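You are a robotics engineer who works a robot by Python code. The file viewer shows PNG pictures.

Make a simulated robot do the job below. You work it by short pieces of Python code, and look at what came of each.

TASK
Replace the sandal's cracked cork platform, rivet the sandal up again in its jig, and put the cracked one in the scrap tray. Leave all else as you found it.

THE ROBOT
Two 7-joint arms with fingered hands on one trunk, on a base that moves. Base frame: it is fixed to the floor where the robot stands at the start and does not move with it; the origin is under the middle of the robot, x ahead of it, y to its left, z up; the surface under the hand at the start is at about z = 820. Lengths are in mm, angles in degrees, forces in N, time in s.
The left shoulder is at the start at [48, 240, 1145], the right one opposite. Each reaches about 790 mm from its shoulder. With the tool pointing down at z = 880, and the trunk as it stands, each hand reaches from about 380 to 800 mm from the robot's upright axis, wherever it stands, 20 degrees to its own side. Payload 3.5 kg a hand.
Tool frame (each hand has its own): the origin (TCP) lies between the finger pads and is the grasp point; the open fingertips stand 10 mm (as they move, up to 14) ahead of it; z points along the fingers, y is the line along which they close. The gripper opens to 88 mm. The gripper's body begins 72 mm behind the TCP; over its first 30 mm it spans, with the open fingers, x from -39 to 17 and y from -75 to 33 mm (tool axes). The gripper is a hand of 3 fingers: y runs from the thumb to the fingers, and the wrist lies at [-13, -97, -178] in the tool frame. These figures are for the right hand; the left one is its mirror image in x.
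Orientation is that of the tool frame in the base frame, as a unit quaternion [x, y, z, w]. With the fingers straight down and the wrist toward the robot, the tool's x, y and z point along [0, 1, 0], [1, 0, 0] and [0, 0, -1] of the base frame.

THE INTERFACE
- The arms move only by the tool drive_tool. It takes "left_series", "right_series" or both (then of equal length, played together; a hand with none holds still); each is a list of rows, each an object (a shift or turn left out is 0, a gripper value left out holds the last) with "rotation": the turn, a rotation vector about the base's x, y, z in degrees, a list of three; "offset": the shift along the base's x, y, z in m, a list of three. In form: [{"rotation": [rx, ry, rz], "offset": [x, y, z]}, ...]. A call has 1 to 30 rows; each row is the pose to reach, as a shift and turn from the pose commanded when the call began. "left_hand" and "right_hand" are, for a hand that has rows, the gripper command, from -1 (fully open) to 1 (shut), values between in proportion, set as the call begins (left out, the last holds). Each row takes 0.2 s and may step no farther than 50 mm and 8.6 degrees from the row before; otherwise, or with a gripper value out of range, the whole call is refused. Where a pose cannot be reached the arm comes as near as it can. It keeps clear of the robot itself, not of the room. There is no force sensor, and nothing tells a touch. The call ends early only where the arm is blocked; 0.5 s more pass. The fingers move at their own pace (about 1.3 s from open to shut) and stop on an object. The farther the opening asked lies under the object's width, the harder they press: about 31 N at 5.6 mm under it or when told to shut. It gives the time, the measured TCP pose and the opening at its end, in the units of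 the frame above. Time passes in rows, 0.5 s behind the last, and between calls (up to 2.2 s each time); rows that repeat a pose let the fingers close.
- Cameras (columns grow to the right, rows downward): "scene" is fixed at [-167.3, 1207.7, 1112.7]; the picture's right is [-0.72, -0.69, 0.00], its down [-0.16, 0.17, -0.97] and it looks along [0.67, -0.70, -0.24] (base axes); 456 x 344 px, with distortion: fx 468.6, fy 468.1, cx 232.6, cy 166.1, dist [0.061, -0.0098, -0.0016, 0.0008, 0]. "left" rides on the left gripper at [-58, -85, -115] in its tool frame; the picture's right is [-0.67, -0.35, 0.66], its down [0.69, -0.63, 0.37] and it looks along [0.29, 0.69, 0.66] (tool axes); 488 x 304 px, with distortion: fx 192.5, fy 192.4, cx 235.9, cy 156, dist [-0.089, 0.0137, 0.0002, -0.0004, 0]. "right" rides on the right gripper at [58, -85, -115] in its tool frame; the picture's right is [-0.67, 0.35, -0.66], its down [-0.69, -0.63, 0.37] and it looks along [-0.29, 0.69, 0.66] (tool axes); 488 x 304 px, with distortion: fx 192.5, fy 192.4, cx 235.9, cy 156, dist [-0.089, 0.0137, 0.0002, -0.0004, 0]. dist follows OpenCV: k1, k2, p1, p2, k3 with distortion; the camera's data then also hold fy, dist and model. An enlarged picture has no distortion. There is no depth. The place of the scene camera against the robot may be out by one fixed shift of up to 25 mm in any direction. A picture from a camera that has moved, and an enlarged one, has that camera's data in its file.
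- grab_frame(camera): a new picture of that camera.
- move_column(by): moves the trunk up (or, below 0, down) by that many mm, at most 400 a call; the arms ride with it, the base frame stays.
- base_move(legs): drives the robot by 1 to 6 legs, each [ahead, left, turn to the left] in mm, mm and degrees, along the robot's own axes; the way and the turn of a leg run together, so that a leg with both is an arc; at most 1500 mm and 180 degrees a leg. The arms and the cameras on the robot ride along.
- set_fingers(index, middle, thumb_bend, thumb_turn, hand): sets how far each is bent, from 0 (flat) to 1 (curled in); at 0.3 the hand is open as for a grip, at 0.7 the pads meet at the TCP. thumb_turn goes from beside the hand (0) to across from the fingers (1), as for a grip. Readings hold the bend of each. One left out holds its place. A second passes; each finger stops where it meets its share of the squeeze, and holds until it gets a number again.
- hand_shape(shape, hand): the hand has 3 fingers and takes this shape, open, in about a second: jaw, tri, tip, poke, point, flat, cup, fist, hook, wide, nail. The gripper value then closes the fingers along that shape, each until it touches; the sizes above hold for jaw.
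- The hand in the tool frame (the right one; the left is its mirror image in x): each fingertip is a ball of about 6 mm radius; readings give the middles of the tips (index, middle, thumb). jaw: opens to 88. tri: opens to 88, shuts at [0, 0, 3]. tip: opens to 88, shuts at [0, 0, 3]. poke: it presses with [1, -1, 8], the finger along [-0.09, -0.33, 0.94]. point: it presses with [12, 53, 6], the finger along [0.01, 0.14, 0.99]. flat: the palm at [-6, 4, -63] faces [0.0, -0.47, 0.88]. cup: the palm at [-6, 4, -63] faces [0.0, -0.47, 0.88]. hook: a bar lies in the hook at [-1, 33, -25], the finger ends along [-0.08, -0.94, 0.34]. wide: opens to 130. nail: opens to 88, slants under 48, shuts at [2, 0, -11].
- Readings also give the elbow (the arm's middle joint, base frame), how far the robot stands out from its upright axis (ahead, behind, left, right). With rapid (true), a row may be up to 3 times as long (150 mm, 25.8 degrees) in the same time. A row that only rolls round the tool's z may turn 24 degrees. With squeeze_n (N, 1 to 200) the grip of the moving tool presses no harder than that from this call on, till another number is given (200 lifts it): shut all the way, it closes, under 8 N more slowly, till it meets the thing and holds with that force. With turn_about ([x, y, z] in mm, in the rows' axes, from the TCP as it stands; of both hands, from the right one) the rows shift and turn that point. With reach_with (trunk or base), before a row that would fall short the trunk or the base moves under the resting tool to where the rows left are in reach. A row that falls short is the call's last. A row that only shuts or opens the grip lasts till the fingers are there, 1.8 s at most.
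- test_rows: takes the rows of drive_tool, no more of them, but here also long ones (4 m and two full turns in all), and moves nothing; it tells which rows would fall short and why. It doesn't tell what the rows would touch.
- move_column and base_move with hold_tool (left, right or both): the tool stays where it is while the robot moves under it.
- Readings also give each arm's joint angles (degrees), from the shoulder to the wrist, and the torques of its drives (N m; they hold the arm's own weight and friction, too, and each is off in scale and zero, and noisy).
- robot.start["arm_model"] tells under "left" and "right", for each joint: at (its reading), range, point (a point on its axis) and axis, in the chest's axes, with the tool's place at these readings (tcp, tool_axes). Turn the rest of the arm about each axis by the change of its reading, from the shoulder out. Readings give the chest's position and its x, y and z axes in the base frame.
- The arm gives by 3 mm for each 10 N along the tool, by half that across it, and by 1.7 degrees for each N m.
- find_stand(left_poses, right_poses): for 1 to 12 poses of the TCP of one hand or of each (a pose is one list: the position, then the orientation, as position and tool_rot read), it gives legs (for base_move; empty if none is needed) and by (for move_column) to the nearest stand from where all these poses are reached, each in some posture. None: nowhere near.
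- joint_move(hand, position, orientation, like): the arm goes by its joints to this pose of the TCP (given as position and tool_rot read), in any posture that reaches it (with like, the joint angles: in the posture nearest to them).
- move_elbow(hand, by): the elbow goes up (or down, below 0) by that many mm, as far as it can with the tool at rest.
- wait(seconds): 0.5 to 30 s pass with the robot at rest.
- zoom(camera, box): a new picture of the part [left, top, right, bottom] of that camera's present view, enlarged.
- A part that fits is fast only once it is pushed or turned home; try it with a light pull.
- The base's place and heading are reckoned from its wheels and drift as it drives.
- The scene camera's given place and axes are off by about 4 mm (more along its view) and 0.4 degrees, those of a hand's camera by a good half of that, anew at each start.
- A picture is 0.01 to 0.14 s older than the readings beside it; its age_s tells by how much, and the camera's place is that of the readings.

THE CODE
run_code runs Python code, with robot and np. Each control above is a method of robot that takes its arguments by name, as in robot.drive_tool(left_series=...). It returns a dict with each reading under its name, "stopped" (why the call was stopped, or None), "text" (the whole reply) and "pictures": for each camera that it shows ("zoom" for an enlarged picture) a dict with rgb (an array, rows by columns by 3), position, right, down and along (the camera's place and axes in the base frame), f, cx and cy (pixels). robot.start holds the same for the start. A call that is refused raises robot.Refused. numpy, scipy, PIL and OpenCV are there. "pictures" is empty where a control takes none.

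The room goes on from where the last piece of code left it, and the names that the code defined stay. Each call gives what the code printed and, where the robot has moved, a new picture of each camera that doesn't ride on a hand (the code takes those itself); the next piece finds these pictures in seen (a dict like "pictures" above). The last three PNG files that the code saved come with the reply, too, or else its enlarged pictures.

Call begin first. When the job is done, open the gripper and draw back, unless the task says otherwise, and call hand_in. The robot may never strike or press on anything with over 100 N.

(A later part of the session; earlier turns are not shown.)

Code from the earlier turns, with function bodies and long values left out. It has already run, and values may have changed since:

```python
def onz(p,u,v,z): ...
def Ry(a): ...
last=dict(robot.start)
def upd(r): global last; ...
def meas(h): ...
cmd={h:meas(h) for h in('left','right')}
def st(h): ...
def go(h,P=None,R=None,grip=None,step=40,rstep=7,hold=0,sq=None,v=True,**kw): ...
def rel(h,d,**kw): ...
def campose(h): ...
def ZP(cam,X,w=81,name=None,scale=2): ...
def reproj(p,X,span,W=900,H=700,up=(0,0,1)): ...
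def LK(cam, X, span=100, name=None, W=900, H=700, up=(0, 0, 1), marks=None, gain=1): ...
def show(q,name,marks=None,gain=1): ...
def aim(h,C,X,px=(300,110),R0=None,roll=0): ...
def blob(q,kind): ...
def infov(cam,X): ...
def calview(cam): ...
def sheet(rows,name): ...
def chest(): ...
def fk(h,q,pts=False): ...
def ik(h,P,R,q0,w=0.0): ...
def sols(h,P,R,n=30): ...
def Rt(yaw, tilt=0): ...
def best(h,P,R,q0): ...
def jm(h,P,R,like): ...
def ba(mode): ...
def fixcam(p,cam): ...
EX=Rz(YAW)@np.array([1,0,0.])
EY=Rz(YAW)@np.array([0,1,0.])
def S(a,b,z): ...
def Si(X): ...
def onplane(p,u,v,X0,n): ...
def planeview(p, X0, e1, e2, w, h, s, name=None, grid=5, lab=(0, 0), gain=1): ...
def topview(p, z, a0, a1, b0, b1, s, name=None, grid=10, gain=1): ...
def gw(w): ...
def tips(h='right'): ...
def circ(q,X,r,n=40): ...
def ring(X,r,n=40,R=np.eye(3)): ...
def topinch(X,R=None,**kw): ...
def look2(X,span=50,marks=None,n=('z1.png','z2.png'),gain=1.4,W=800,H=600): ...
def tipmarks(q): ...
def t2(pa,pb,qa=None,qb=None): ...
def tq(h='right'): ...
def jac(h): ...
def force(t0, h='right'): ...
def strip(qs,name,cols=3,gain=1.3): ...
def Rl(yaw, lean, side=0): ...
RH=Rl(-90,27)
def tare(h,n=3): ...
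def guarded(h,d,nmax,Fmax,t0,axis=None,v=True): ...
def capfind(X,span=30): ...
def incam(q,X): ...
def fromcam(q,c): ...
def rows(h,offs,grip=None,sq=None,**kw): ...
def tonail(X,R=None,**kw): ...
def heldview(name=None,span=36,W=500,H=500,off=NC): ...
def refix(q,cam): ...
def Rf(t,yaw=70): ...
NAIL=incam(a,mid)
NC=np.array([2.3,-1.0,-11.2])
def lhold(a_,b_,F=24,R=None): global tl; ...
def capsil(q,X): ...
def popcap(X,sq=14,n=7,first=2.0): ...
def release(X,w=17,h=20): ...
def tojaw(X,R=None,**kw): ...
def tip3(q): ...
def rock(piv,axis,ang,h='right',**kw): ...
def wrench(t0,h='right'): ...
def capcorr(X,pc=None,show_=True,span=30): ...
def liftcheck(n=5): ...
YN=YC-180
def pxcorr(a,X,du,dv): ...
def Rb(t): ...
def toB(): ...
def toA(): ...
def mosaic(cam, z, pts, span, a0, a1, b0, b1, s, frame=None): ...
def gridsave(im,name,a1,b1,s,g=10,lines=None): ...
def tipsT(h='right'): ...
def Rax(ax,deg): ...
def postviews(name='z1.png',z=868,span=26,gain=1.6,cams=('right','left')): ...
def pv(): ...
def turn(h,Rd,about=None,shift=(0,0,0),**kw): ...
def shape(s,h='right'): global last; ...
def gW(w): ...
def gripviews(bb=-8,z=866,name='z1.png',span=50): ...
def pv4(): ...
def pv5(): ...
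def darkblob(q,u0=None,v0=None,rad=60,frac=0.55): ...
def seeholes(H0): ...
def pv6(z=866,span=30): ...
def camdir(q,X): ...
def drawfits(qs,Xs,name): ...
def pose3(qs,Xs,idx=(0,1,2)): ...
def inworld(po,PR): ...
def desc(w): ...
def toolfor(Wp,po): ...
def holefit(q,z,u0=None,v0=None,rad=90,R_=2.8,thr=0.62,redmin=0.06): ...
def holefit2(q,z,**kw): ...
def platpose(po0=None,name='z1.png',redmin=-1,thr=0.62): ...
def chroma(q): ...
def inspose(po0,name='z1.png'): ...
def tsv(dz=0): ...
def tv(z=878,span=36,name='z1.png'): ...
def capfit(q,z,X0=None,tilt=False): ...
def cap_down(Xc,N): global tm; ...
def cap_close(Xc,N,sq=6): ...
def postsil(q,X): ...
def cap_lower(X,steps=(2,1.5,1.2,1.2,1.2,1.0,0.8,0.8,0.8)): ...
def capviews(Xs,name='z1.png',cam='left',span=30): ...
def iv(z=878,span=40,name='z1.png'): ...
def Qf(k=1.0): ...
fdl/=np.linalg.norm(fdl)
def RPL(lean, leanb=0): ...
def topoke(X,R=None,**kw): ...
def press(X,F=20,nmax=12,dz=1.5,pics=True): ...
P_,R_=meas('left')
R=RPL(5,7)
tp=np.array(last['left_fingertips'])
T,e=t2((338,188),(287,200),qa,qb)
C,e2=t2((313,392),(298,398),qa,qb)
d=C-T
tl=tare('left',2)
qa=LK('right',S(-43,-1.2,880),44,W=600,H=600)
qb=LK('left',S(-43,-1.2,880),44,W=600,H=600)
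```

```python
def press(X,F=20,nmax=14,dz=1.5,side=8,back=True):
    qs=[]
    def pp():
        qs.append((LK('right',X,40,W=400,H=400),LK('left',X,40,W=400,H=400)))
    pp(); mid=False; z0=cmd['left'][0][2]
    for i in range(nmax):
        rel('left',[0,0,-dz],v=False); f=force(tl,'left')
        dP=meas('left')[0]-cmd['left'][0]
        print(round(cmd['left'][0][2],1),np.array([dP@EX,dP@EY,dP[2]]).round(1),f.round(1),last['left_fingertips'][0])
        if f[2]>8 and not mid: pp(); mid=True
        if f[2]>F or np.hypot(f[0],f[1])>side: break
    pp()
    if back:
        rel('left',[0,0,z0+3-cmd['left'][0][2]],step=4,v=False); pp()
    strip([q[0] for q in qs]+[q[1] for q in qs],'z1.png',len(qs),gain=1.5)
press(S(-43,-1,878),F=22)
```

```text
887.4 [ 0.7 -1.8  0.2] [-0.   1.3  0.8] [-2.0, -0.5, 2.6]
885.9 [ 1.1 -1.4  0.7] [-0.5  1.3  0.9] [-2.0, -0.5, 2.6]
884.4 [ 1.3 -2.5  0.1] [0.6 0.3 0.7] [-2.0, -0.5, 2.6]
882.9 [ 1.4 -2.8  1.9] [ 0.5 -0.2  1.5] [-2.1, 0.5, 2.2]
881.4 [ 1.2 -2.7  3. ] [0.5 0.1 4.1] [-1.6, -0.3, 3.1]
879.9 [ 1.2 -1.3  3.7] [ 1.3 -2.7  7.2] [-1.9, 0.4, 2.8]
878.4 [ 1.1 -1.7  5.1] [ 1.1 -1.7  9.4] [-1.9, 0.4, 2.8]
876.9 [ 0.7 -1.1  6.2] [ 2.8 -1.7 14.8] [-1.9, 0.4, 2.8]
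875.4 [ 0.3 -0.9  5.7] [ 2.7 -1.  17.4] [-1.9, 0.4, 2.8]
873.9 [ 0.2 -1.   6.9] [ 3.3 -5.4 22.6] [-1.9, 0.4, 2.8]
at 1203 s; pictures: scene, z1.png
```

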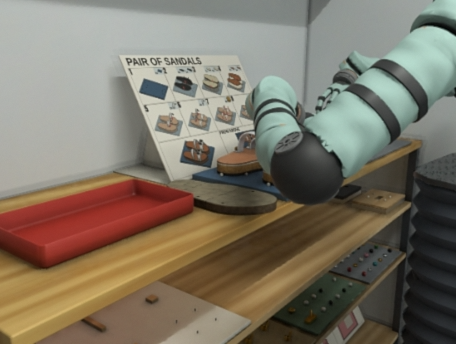

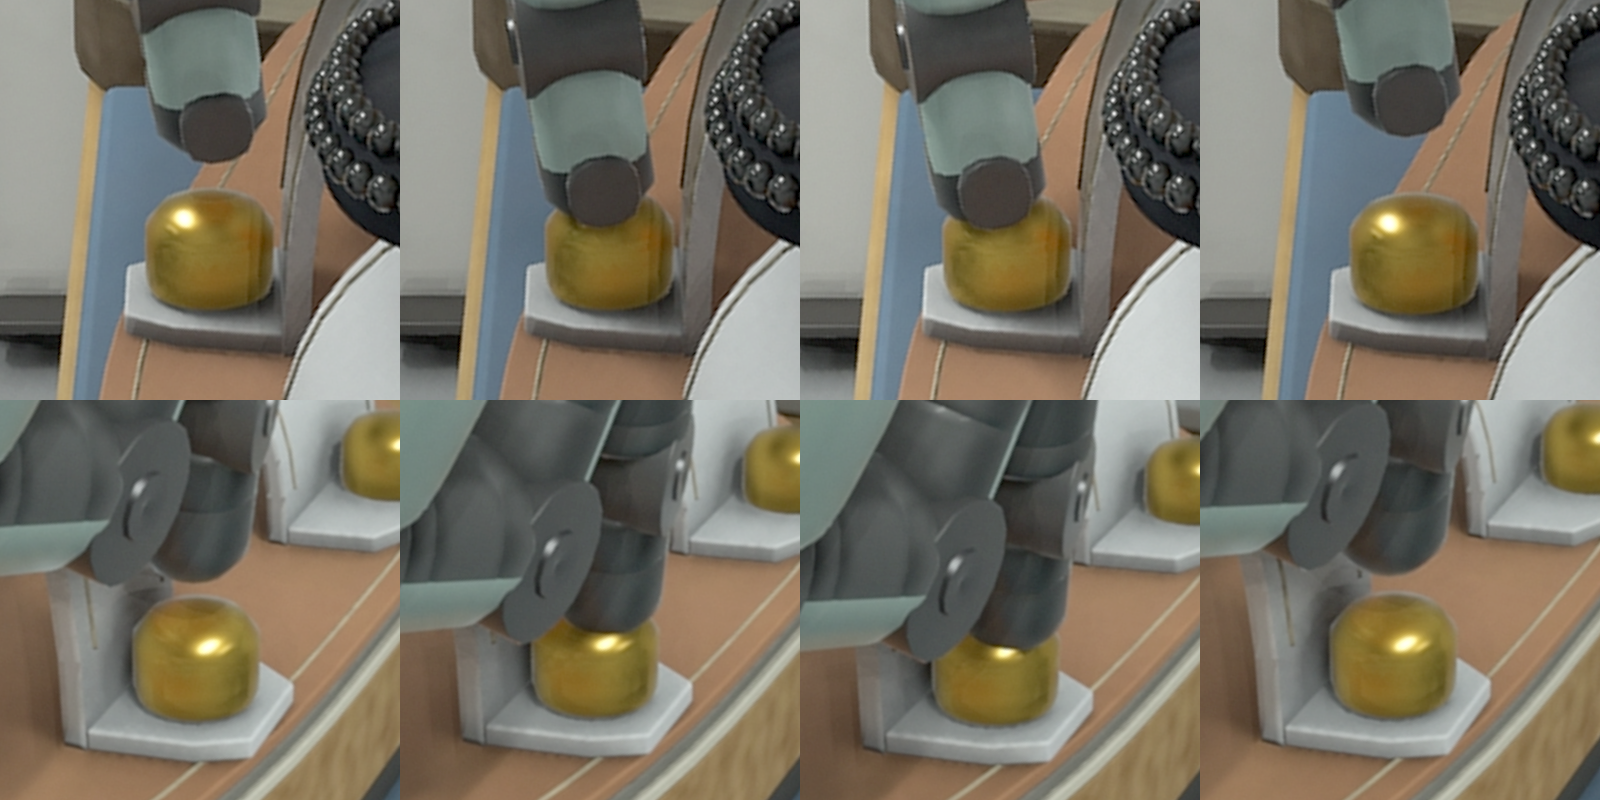

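```python
rel('left',-8*EX+np.array([0,0,75]),step=25,v=False)
go('right',S(14,-235,935),v=False)
upd(robot.set_fingers(middle=0.1,hand='left')); print(last['left_fingertips'],last['left_bend'],last['left_shape'])
R=cmd['left'][1]; tp=np.array(last['left_fingertips']); print(np.array([[ (R@(t-tp[0]))@v for v in (EX,EY,np.array([0,0,1.]))] for t in tp]).round(1))
topoke(S(-49,-61,960),v=False); topoke(S(-47,-61,925),step=15,v=False); tl=tare('left',2)
show(LK('right',S(-35,-61,930),170,W=700,H=700),'z2.png',None,1.3)
show(LK('left',S(-40,-61,900),110,W=700,H=700),'z1.png',None,1.3)
```

```text
[[-1.8, -2.2, 2.6], [7.3, 25.1, -7.7], [-4.6, -3.0, -35.2]] [0.71, 0.6, 1.0, 1.0] fingers
[[  0.    0.    0. ]
 [  7.5 -20.2  21.7]
 [ -4.1  17.5  33.4]]
at 1210 s; pictures: scene, z2.png, z1.png
```

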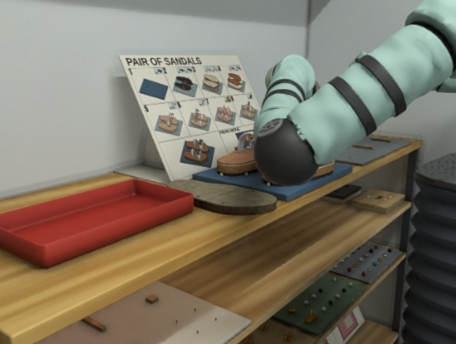

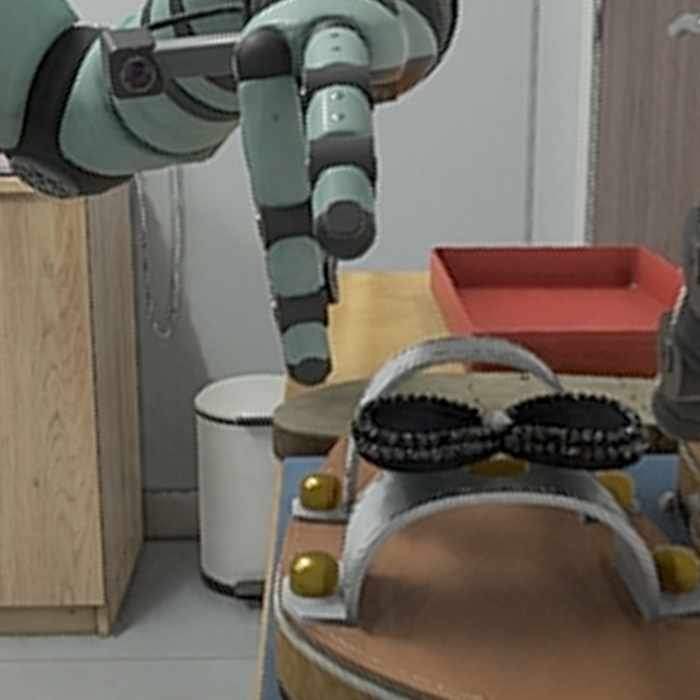

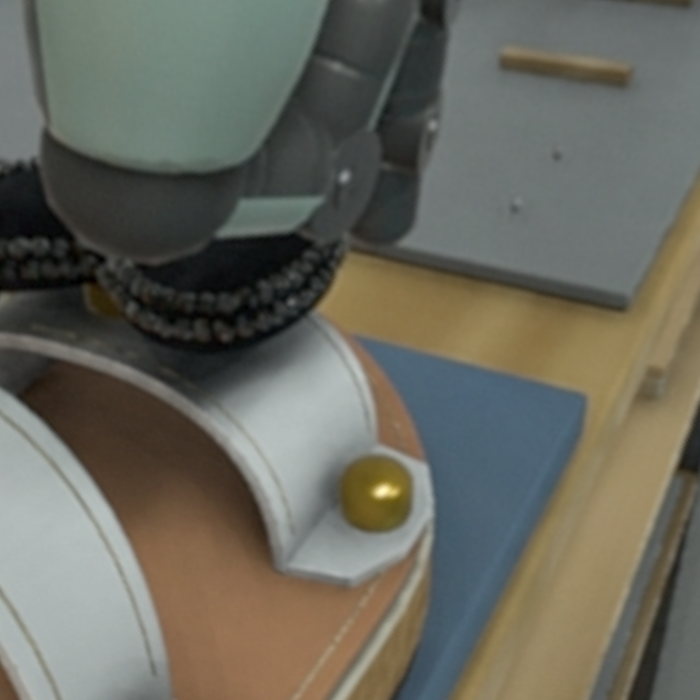

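```python
print(last['left_fingertips'])
for z in (908,897,887):
    topoke(S(-46,-60.5,z),step=8,v=False); f=force(tl,'left'); print(z,f.round(1))
    if f[2]>3.5: break
qa=LK('right',S(-44.5,-61.3,880),44,W=600,H=600); qb=LK('left',S(-44.5,-61.3,880),44,W=600,H=600)
strip([qa,qb],'z1.png',2,gain=1.5)
show(LK('right',S(-35,-61,900),110,W=700,H=700),'z2.png',None,1.3)
```

```text
[[-1.8, -2.2, 2.6], [9.3, 77.5, -6.0], [-4.6, -3.0, -35.2]]
908 [ 0.6 -0.4  0.2]
897 [-0.2  1.5  0.9]
887 [0.4 0.3 0.1]
at 1213 s; pictures: scene, z1.png, z2.png
```

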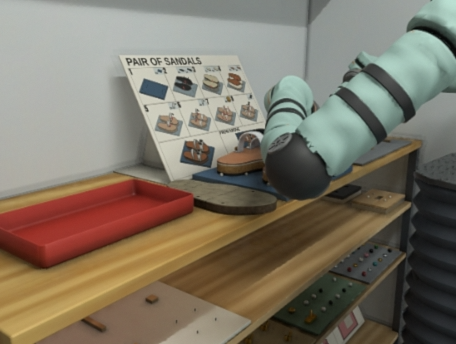

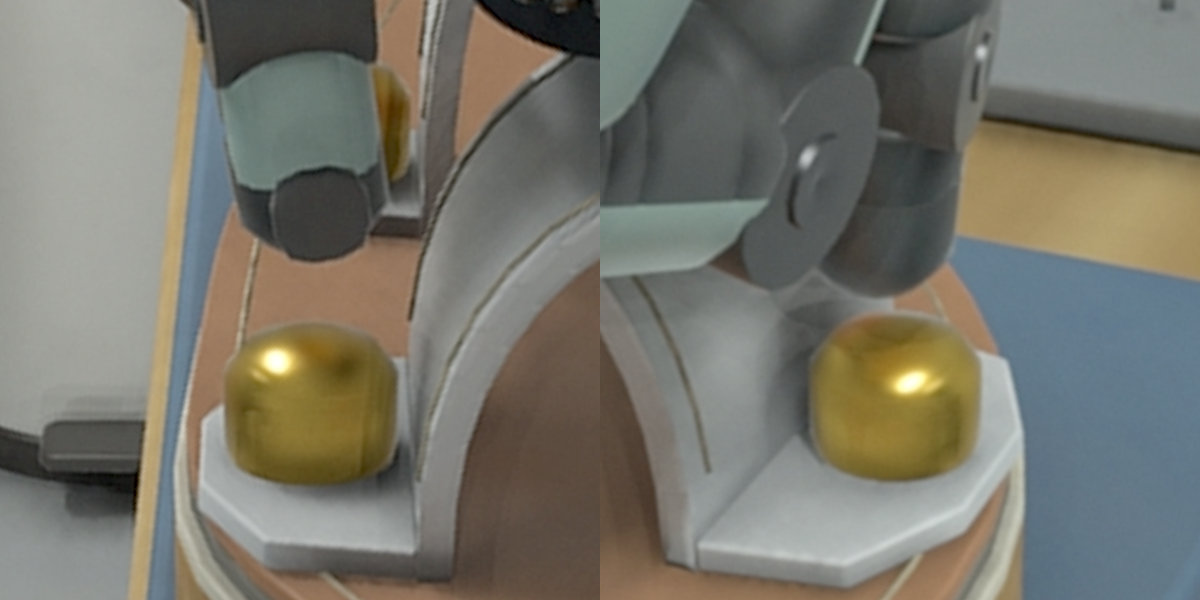

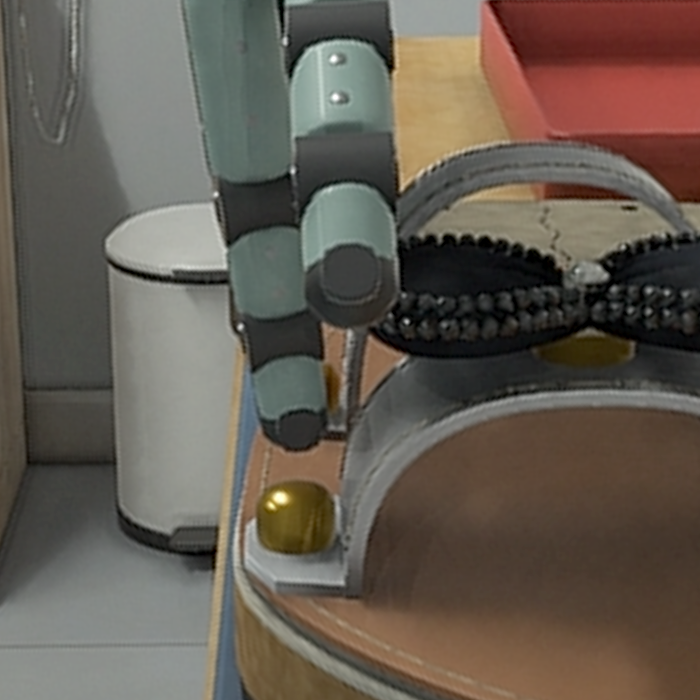

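```python
rel('left',-1.4*EY+np.array([0,0,-2.]),v=False); tl=tare('left',2)
press(S(-44.5,-61.3,878),F=22)
```

```text
886.9 [ 1.4 -3.  -0.3] [-0.2  1.8  1.1] [-1.8, -2.2, 2.6]
885.4 [ 2.1 -0.8  0.6] [0.1 1.2 0.8] [-1.8, -2.2, 2.6]
883.9 [ 2.  -0.9  2.1] [-0.2  1.   0.9] [-1.8, -2.2, 2.6]
882.4 [ 1.5 -1.1  1.6] [ 0.1 -0.4  2.2] [-1.8, -2.2, 2.6]
880.9 [ 1.1 -0.7  2.7] [ 1.4 -1.1  6.5] [-1.8, -2.2, 2.6]
879.4 [ 2.3 -0.6  3.4] [-0.2  0.5 10.4] [-2.7, -1.2, 1.9]
877.9 [ 2.1 -1.   4.8] [-1.3 -1.4 14.6] [-2.7, -1.2, 1.9]
876.4 [ 2.1 -0.6  6.2] [ 0.8 -0.4 18. ] [-2.2, 0.4, 2.8]
874.9 [ 1.9 -0.4  7.4] [ 2.  -1.4 19.4] [-2.1, -0.5, 2.8]
873.4 [ 0.3 -2.5  6.3] [ 1.1 -2.2 14.9] [-0.8, 2.2, 3.3]
871.9 [ 0.6 -1.5  6.6] [ 0.9 -2.6 17.9] [-2.0, 2.4, 2.5]
870.4 [-0.  -1.4  6.4] [ 2.2 -4.4 18.8] [-1.5, 3.9, 2.9]
868.9 [ 1.5 -2.7  3.3] [ 2.1 -3.6 12.2] [-1.7, 4.4, 4.1]
867.4 [ 1.5 -2.6  4.6] [ 1.1 -3.9 14.4] [-1.7, 4.4, 4.1]
at 1225 s; pictures: scene, z1.png
```

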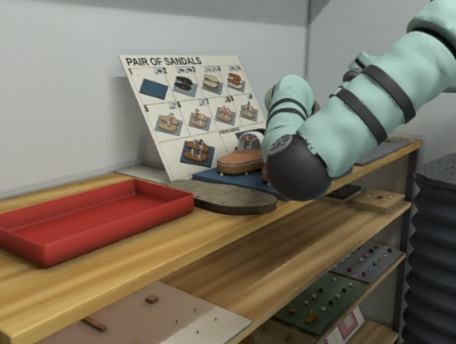

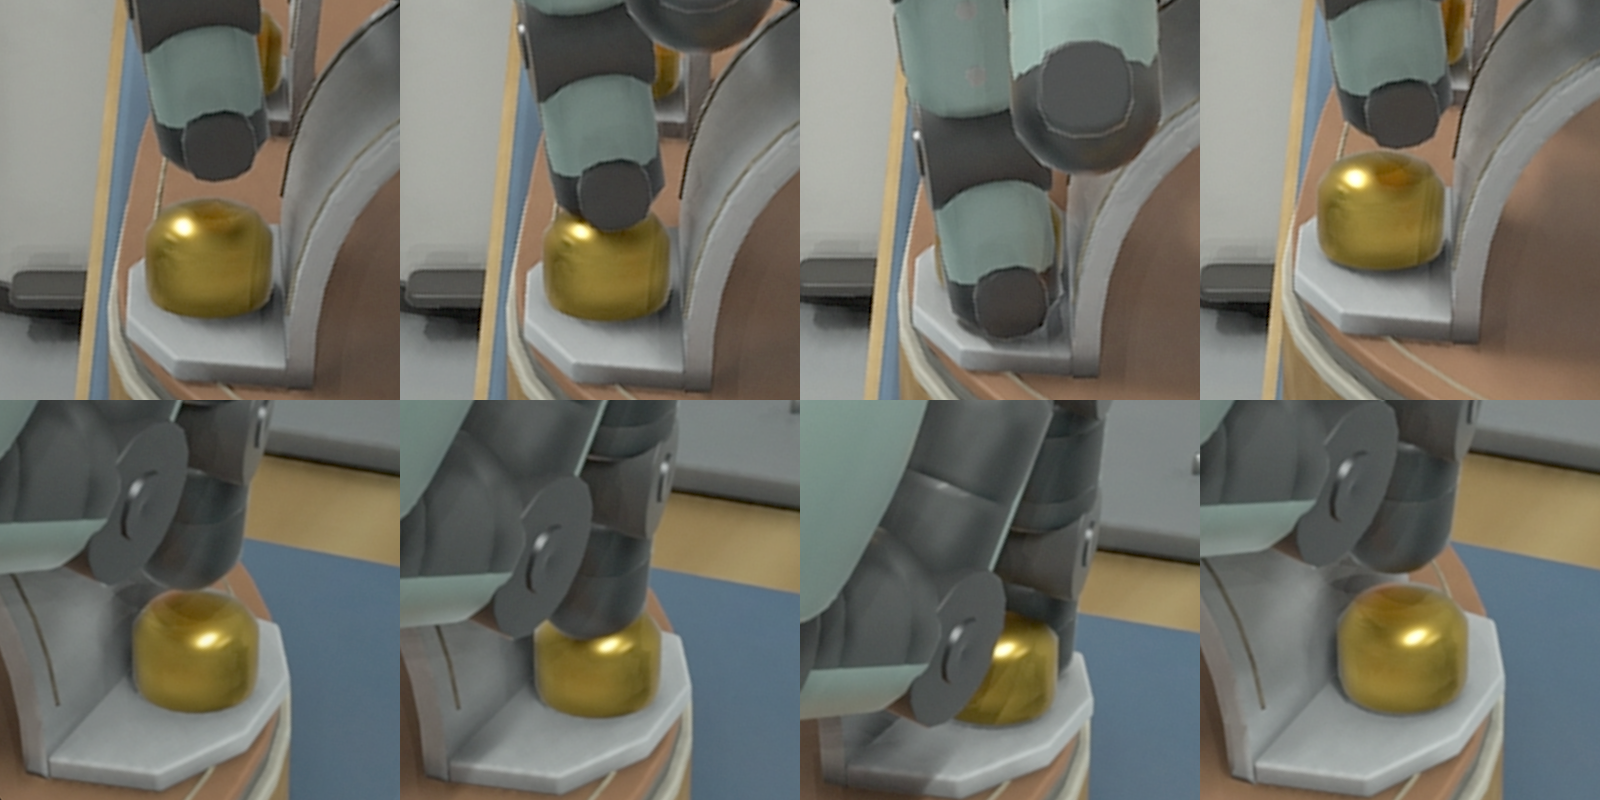

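```python
print(st('right'),st('left'),last['robot x, y, heading'],last['chest position'])
rel('left',[0,0,6],v=False)
qa=LK('right',S(-44.5,-61.3,878),40,W=600,H=600); qb=LK('left',S(-44.5,-61.3,878),40,W=600,H=600)
strip([qa,qb],'z1.png',2,gain=1.5)
print(st('right'),st('left'),last['robot x, y, heading'],last['chest position'])
show(LK('right',S(0,-40,860),220,W=900,H=700),'z2.png',None,1.3)
```

```text
right P=[473.  153.4 935.5] dP=[-0.26 -1.54  0.5 ] dR=[ 0.1  -0.15 -0.16] w=87.3 left P=[395.7 322.8 890.2] dP=[ 0.72 -0.72 -1.19] dR=[0.34 0.01 0.21] w=21.7 [-2.4, 282.6, 0.1] [13.3, 284.5, 1154.4]
right P=[473.  153.3 935.4] dP=[-0.26 -1.64  0.4 ] dR=[-0.12 -0.17 -0.16] w=87.3 left P=[395.5 322.8 898.6] dP=[ 0.52 -0.72  1.21] dR=[0.34 0.01 0.21] w=21.7 [-2.5, 282.5, 0.1] [13.3, 284.6, 1154.4]
at 1225 s; pictures: scene, z1.png, z2.png
```

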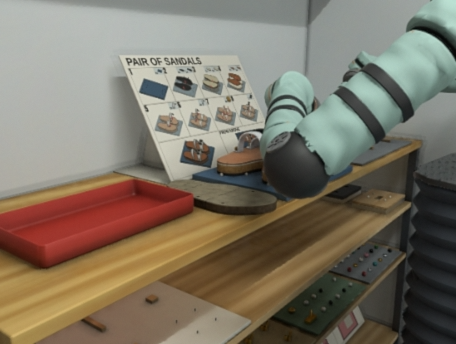

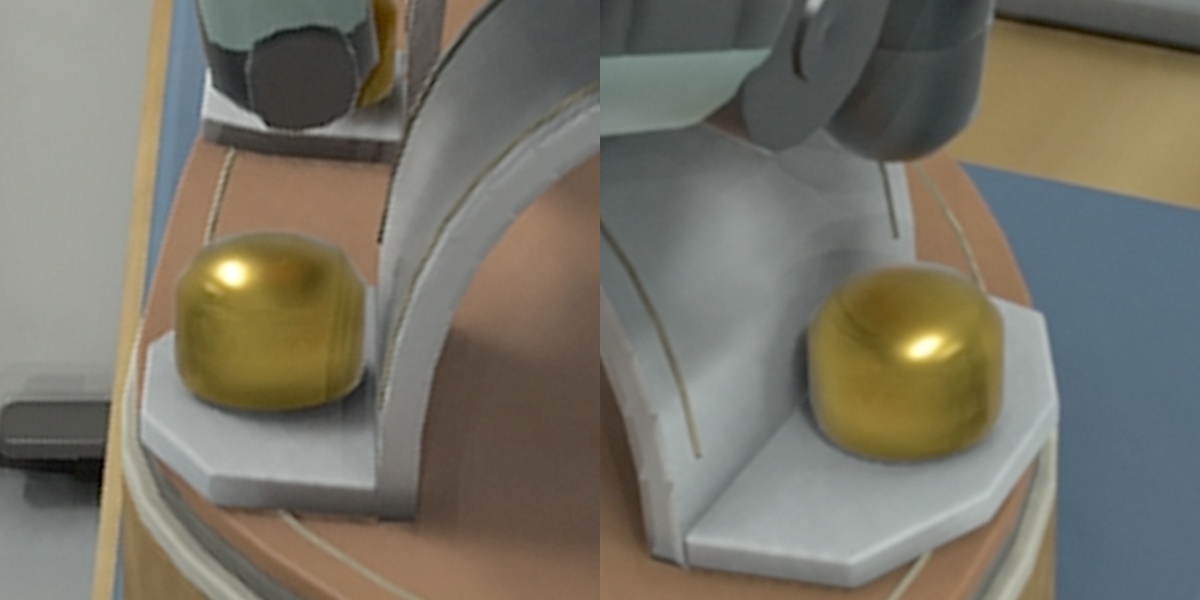

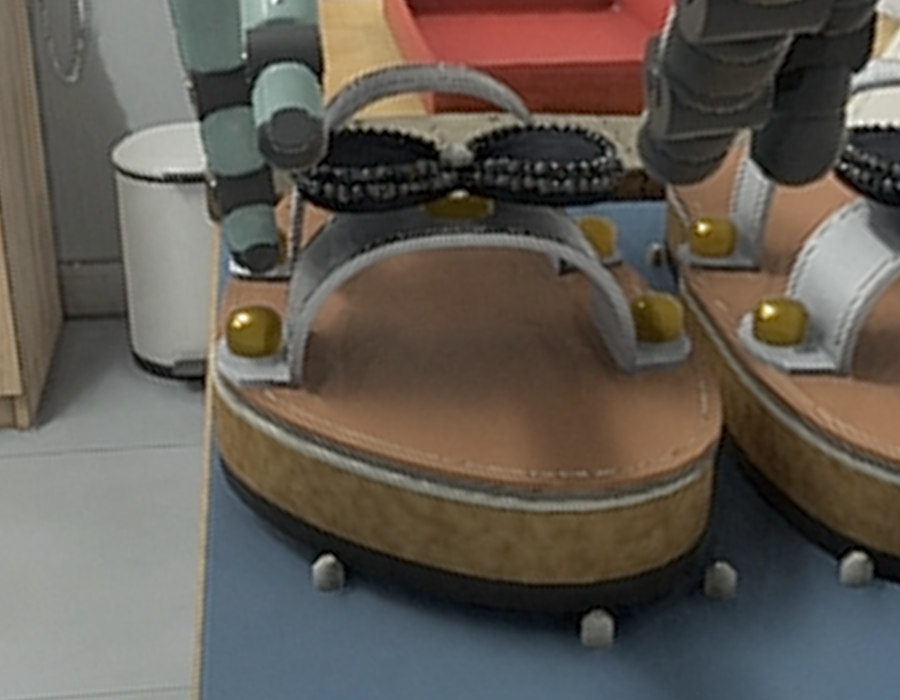

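```python
rel('left',-8*EX+np.array([0,0,85]),step=25,v=False)
shape('poke','left'); robot.wait(seconds=1.0); rel('left',[0,0,0],v=False); print(last['left_fingertips'],last['left_bend'])
go('right',S(104,-200,945),v=True)
R=RPL(-3,5)
topoke(S(45,-0.5,975),R,v=False); topoke(S(45,-0.5,925),step=20,v=False); tl=tare('left',2)
for z in (910,898,888):
    topoke(S(44,0,z),step=8,v=False); f=force(tl,'left'); print(z,f.round(1))
    if f[2]>3.5: break
qa=LK('right',S(45.3,-1.2,880),44,W=600,H=600); qb=LK('left',S(45.3,-1.2,880),44,W=600,H=600)
strip([qa,qb],'z1.png',2,gain=1.5)
show(LK('right',S(45,-1,900),130,W=700,H=700),'z2.png',None,1.3)
```

```text
[[-2.3, -0.1, 3.0], [6.7, -3.5, -39.3], [-5.3, -2.0, -35.6]] [0.71, 0.93, 1.0, 1.0]
right P=[558.3 197.9 944.9] dP=[-0.27 -2.31 -0.1 ] dR=[0.22 0.17 0.03] w=87.3
910 [ 0.2 -0.2 -0.1]
898 [0.6 0.3 0.3]
888 [ 0.3 -0.3 -0.2]
at 1235 s; pictures: scene, z1.png, z2.png
```

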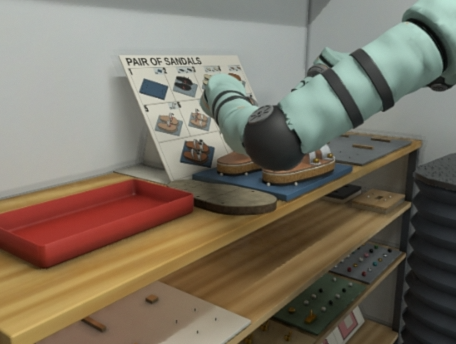

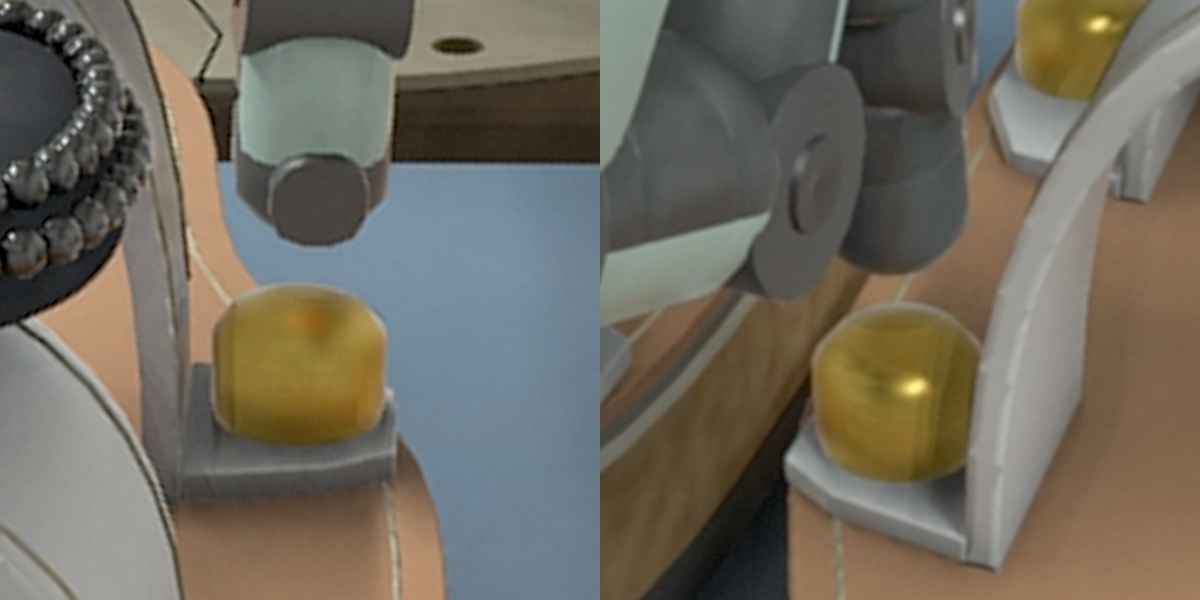

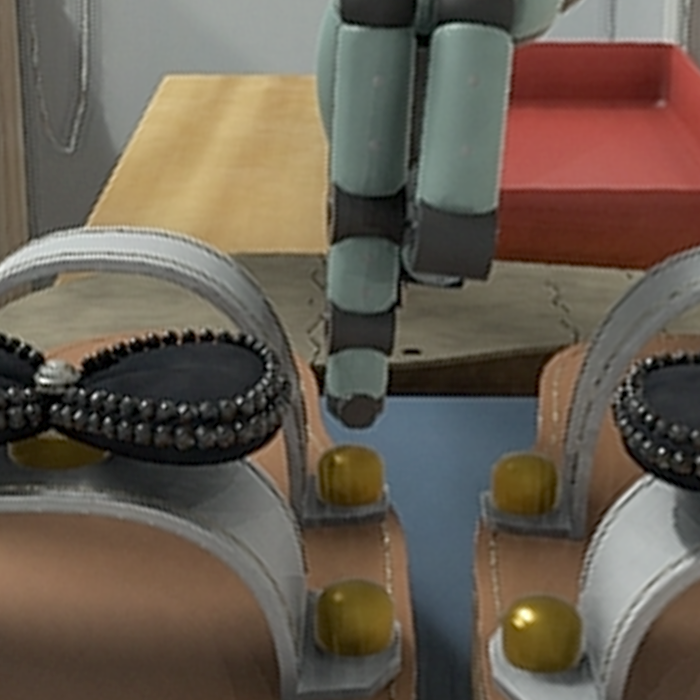

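```python
T,e=t2((314,178),(300,205),qa,qb); C,e2=t2((300,365),(298,393),qa,qb); print(Si(T),e,Si(C),e2)
d=C-T
rel('left',np.array([d[0],d[1],-1.5])+0.5*EY,v=False); tl=tare('left',2)
def press(X,F=20,nmax=12,dz=1.5,side=8,back=True,creep=0.25):
    qs=[]
    def pp():
        qs.append((LK('right',X,40,W=400,H=400),LK('left',X,40,W=400,H=400)))
    pp(); mid=False; P0=cmd['left'][0].copy(); fm=0; f=np.zeros(3)
    for i in range(nmax):
        rel('left',np.array([0,0,-dz])+(creep*EY if f[2]>5 else 0),v=False); f=force(tl,'left')
        dP=meas('left')[0]-cmd['left'][0]
        print(round(cmd['left'][0][2],1),np.array([dP@EX,dP@EY,dP[2]]).round(1),f.round(1),last['left_fingertips'][0])
        if f[2]>8 and not mid: pp(); mid=True
        if f[2]>F or np.hypot(f[0],f[1])>side or f[2]<fm-2.5: break
        fm=max(fm,f[2])
    pp()
    if back:
        go('left',P0+[0,0,5],step=4,v=False); pp()
    strip([q[0] for q in qs]+[q[1] for q in qs],'z1.png',len(qs),gain=1.5)
press(S(45.3,-1.2,878),F=20)
```

```text
[ 45.65  -0.14 888.92] 0.7073714381931393 [ 44.95   1.4  873.61] 0.3510901914779325
888.1 [ 3.2 -1.3  0.2] [-0.2  0.4  0.7] [-2.3, -0.1, 3.0]
886.6 [ 1.4 -0.4 -1.3] [-0.1  0.8  0.6] [-2.3, -0.1, 3.0]
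885.1 [ 2.6 -0.8  0.2] [ 0.3 -1.1 -0.2] [-2.3, -0.1, 3.0]
883.6 [ 1.9  1.1 -0.8] [ 0.8 -0.6  1. ] [-2.3, -0.1, 3.0]
882.1 [ 1.7 -0.1  0.7] [ 0.7 -0.6  3.2] [-2.6, 1.4, 2.7]
880.6 [ 1.8 -0.3  2. ] [0.5 0.4 7.1] [-2.6, 1.4, 2.7]
879.1 [ 1.9 -0.6  3.4] [0.1 0.2 9.2] [-2.6, 1.4, 2.7]
877.6 [ 1.9 -0.5  5. ] [ 0.7  0.2 11.6] [-2.6, 1.4, 2.7]
876.1 [ 2.  -0.9  6.6] [ 0.7 -0.4 15.4] [-2.6, 1.4, 2.7]
874.6 [ 2.5 -1.7  8. ] [ 1.  -1.4 17.9] [-1.9, 0.0, 2.8]
873.1 [ 2.4 -1.5  9.3] [ 3.  -2.  21.6] [-1.3, 0.8, 2.8]
at 1244 s; pictures: scene, z1.png
```

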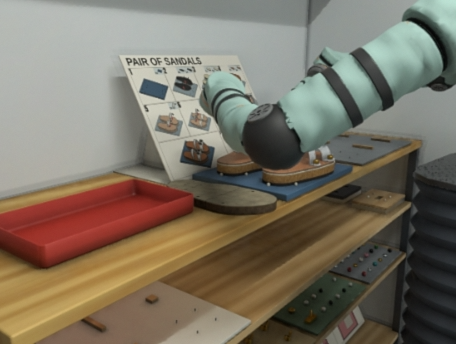

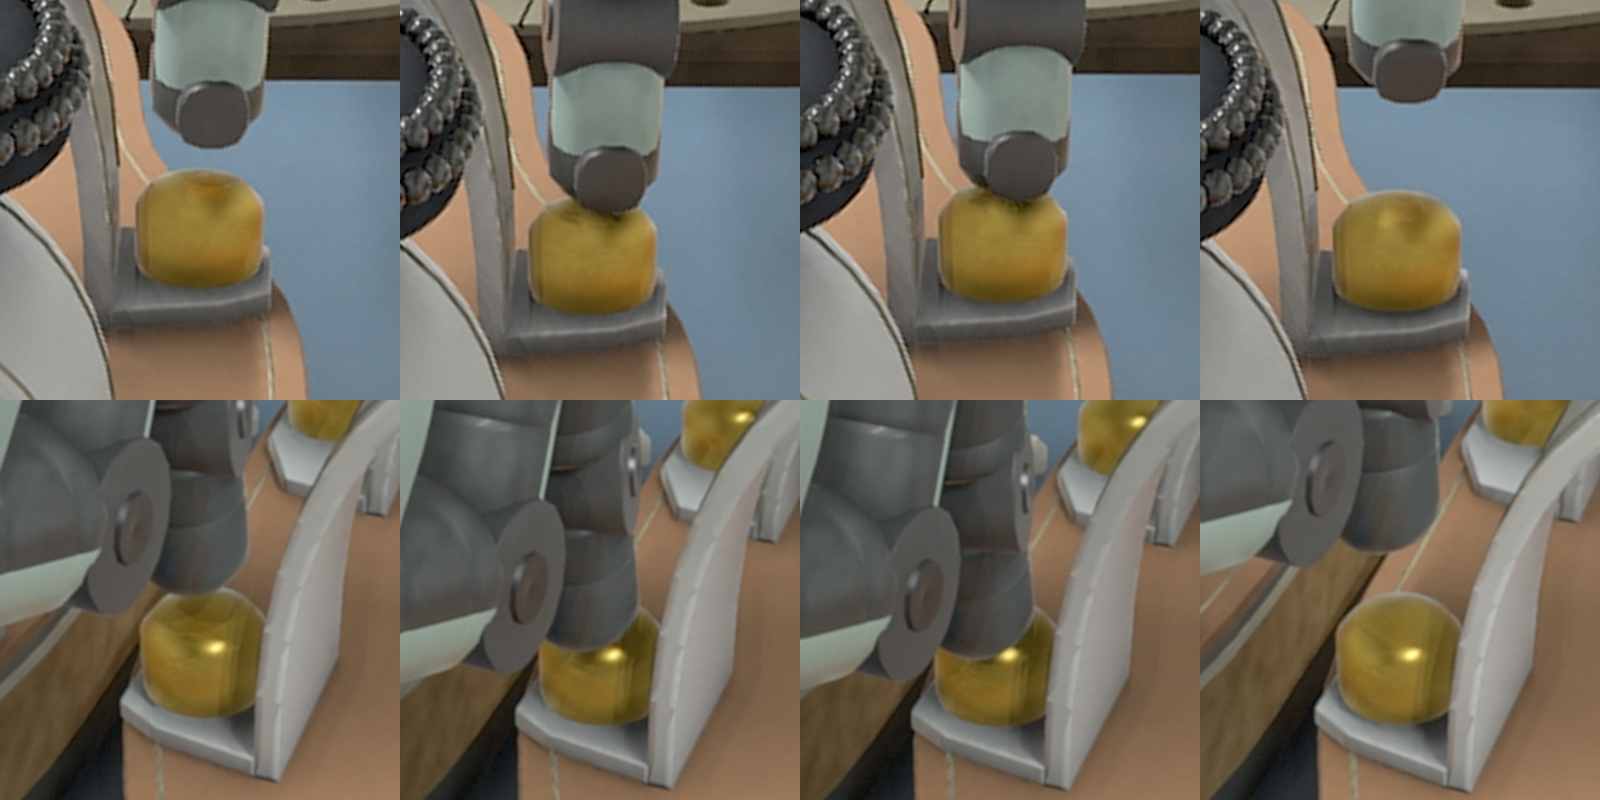

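```python
rel('left',2*EX+np.array([0,0,70]),step=25,v=False)
go('right',S(104,-235,945),v=False)
topoke(S(47,-59.5,960),RPL(-4,5),v=False); topoke(S(46.5,-59.5,925),step=20,v=False); tl=tare('left',2)
for z in (912,900,887):
    topoke(S(45,-59.5,z),step=8,v=False); f=force(tl,'left'); print(z,f.round(1))
    if f[2]>3.5: break
qa=LK('right',S(47,-61,880),44,W=600,H=600); qb=LK('left',S(47,-61,880),44,W=600,H=600)
strip([qa,qb],'z1.png',2,gain=1.5)
show(LK('right',S(47,-61,900),130,W=700,H=700),'z2.png',None,1.3)
```

```text
912 [0.2 0.6 0.4]
900 [ 0.4  0.2 -0.1]
887 [0.8 0.2 0.3]
at 1251 s; pictures: scene, z1.png, z2.png
```

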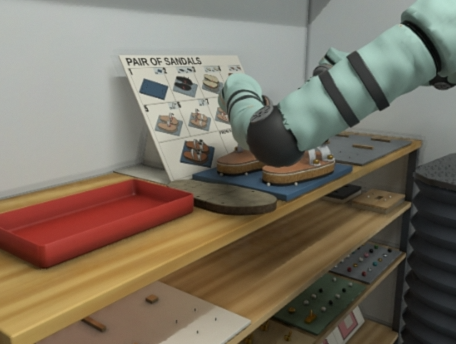

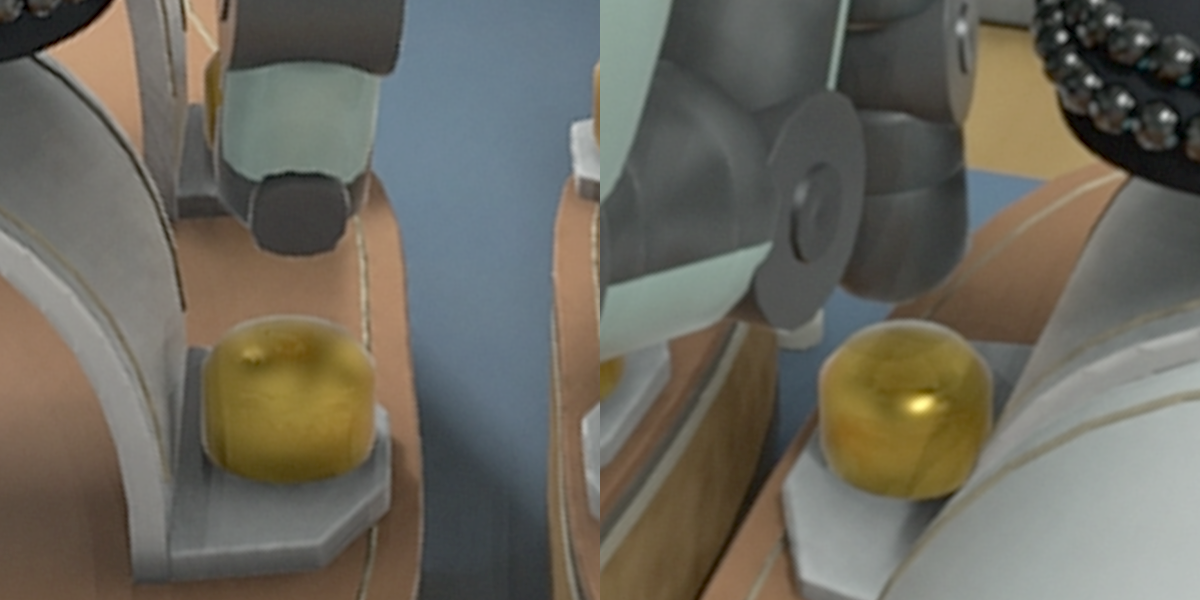

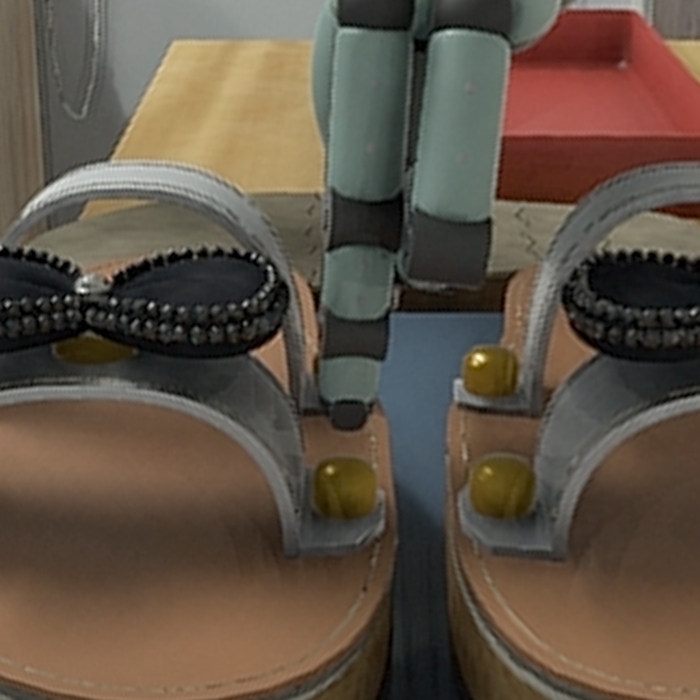

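```python
T,e=t2((295,192),(301,232),qa,qb); C,e2=t2((289,400),(306,410),qa,qb); print(Si(T),e,Si(C),e2)
d=C-T
rel('left',np.array([d[0],d[1],-2])+0.3*EY-0.3*EX,v=False); tl=tare('left',2)
press(S(47,-61,878),F=20,creep=0.2)
```

```text
[ 46.39 -58.51 887.45] 0.25630626243036875 [ 46.13 -59.62 871.25] 0.04561410011486765
886.5 [ 1.9 -1.2  0.8] [-0.7  0.8 -0.1] [-1.9, -0.4, 2.3]
885.0 [ 0.5 -1.8  1.4] [-0.1  1.1  0.4] [-1.9, -0.4, 2.3]
883.5 [ 0.9 -1.3  1.2] [ 0.3 -1.1 -0.6] [-1.9, -0.4, 2.3]
882.0 [ 2.3 -0.1  1.2] [ 0.2 -0.4  1.5] [-1.9, -0.4, 2.3]
880.5 [ 1.2 -0.9  1.6] [0.6 0.7 3.5] [-1.9, 1.1, 2.6]
879.0 [ 1.  -0.4  2.9] [1.1 0.1 5.7] [-0.6, 1.8, 3.2]
877.5 [ 1.1 -1.4  4.5] [ 2.7 -4.7 10.2] [-1.1, 1.4, 3.3]
876.0 [ 0.7 -3.3  6.9] [-1.  -7.8 15.5] [-2.1, -0.9, 2.0]
874.5 [ 0.3 -3.2  8.3] [  0.6 -11.   18.7] [-2.1, -0.9, 2.0]
at 1260 s; pictures: scene, z1.png
```

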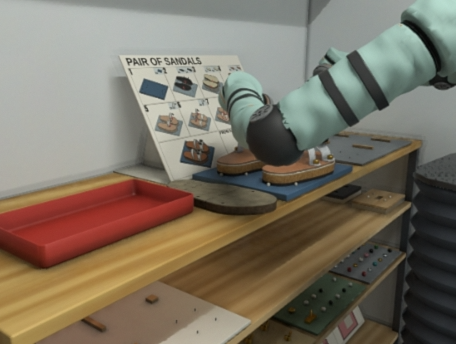

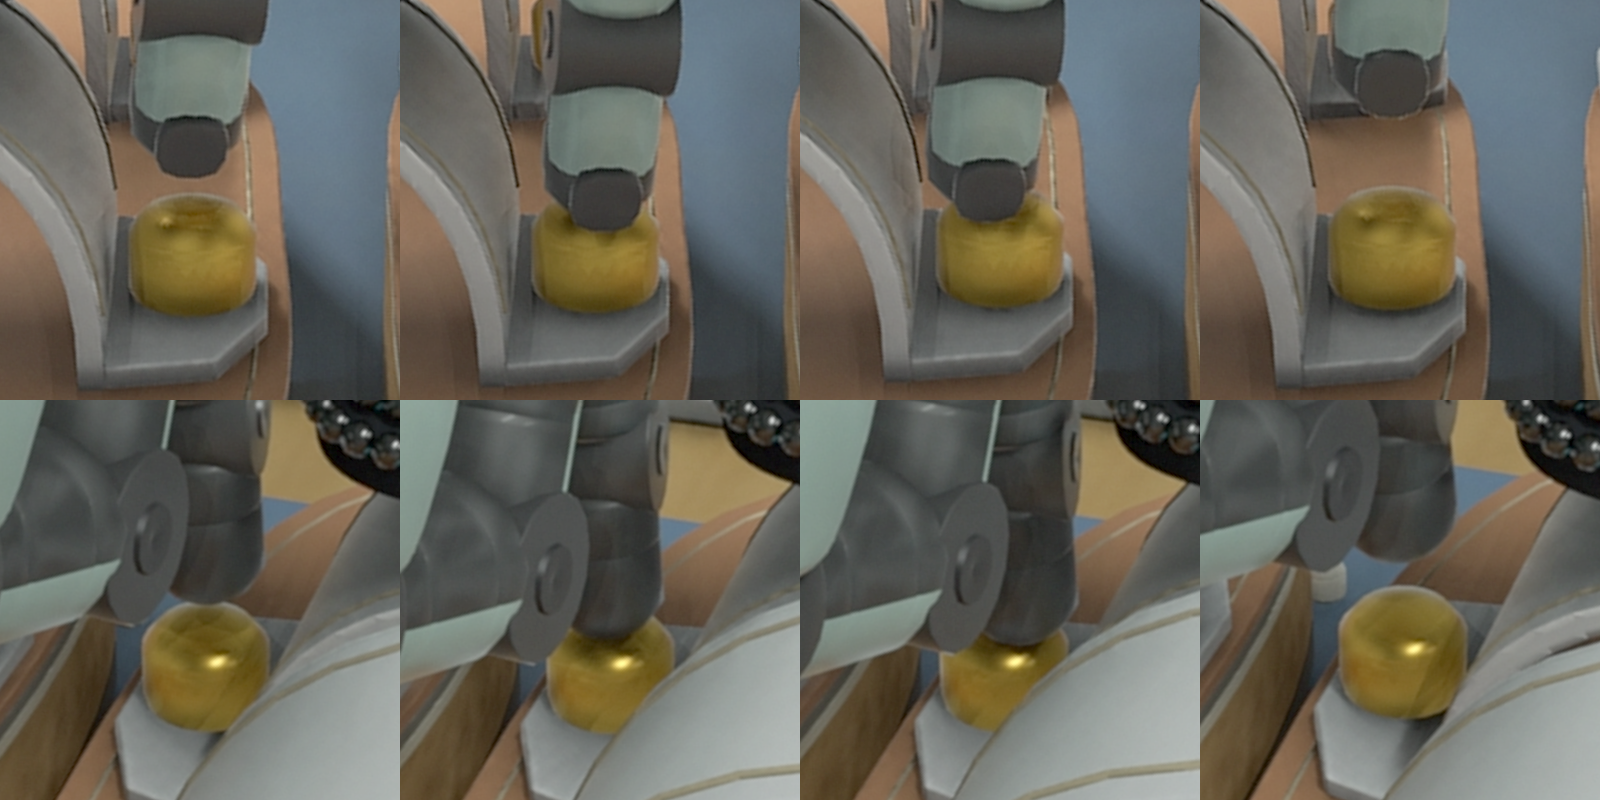

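```python
rel('left',2*EX+np.array([0,0,75]),step=25,v=False)
shape('nail','left'); go('left',grip=gw(18),sq=3,hold=6,v=False); print(last['left_fingertips'])
NCL=np.array([-2.1,-0.5,-11.5])
def lnail(X,R=None,**kw):
    R=cmd['left'][1] if R is None else R
    return go('left',np.asarray(X,float)-R@NCL,R,**kw)
lnail(S(47,-59,965),Rt(YN,-3),v=False); lnail(S(46.5,-59,930),step=20,v=False); tl=tare('left',2)
for z in (915,902,890):
    lnail(S(45.5,-59,z),step=8,v=False); f=force(tl,'left'); print(z,f.round(1))
    if f[2]>3: break
qa=LK('right',S(47,-60,880),50,W=600,H=600); qb=LK('left',S(47,-60,880),50,W=600,H=600)
strip([qa,qb],'z1.png',2,gain=1.5)
show(LK('right',S(47,-61,900),130,W=700,H=700),'z2.png',None,1.3)
```

```text
[[-1.8, 15.0, -9.7], [6.7, -3.5, -39.3], [-1.9, -15.6, -11.0]]
915 [-0.3  1.6  1.9]
902 [-0.1  0.6  1.2]
890 [-0.1  1.4  1.7]
at 1271 s; pictures: scene, z1.png, z2.png
```

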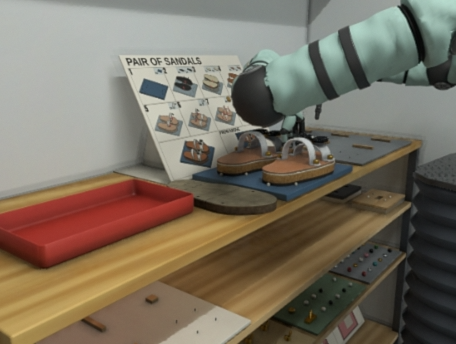

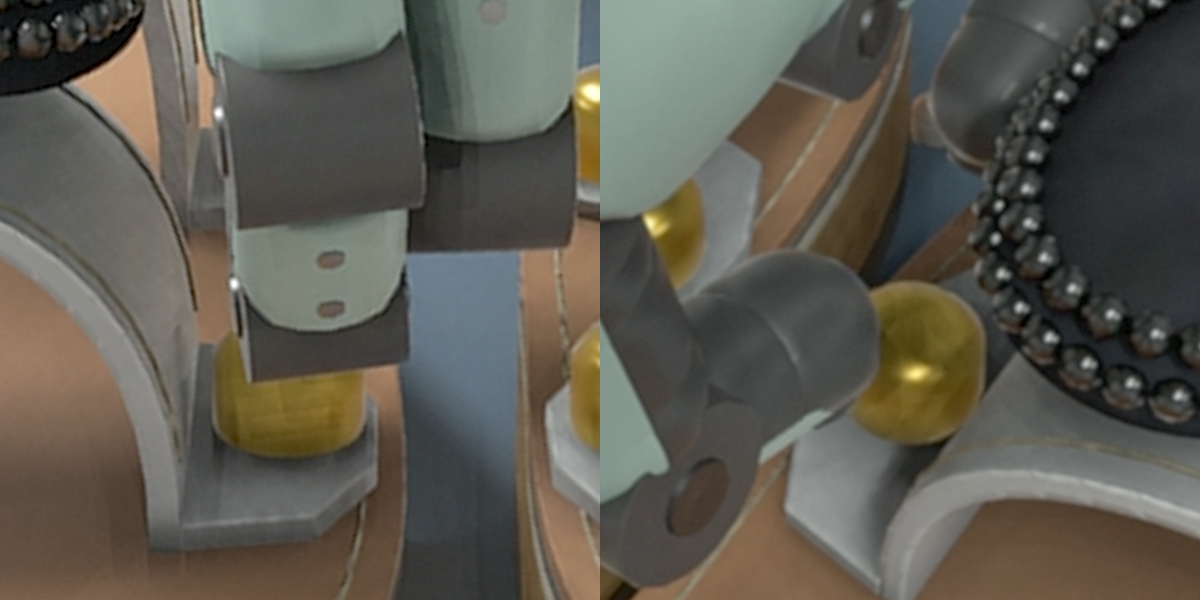

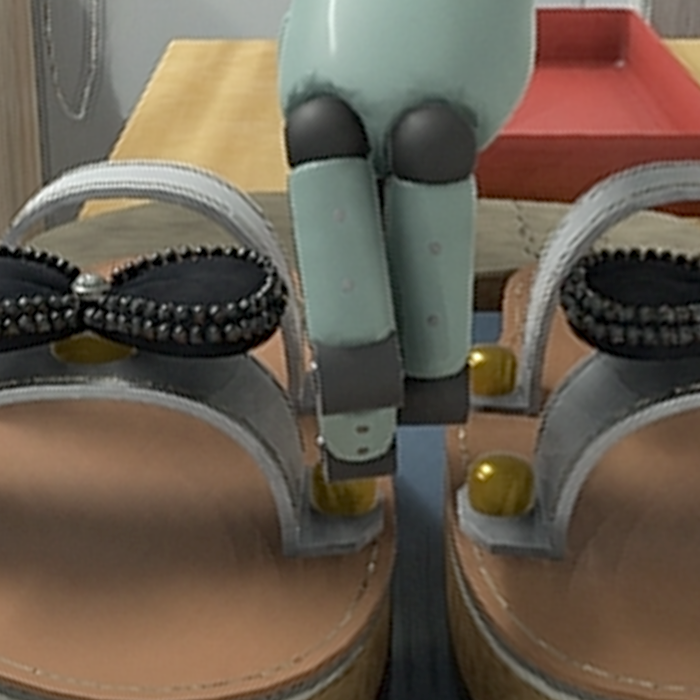

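```python
C=onz(qb,316,362,872.3); print('cap',Si(C),Si(t2((290,385),(316,362),qa,qb)[0]))
P_,R_=meas('left'); tp=np.array(last['left_fingertips']); print([Si(P_+R_@t) for t in tp])
Th=onz(qb,210,318,(P_+R_@tp[2])[2]); In=onz(qb,392,97,(P_+R_@tp[0])[2]); print(Si(Th),Si(In))
def ball(q,X,r=6):
    v=X-np.array(q['position']); v/=np.linalg.norm(v); u=np.cross(v,[0,0,1]); u/=np.linalg.norm(u); w=np.cross(v,u)
    return np.array([X+r*(np.cos(t)*u+np.sin(t)*w) for t in np.linspace(0,2*np.pi,33)])
show(qb,'z1.png',[ball(qb,P_+R_@tp[0]),ball(qb,P_+R_@tp[2]),capsil(qb,C)],1.5)
show(qa,'z2.png',[ball(qa,P_+R_@tp[0]),ball(qa,P_+R_@tp[2]),capsil(qa,C)],1.5)
```

```text
cap [ 45.54 -60.27 872.3 ] [ 45.88 -60.32 872.24]
[array([ 48.07, -76.62, 888.43]), array([ 57.94, -58.16, 917.63]), array([ 47.88, -46.02, 889.83])]
[ 47.62 -47.9  889.83] [ 48.37 -77.32 888.43]
at 1271 s; pictures: z1.png, z2.png
```

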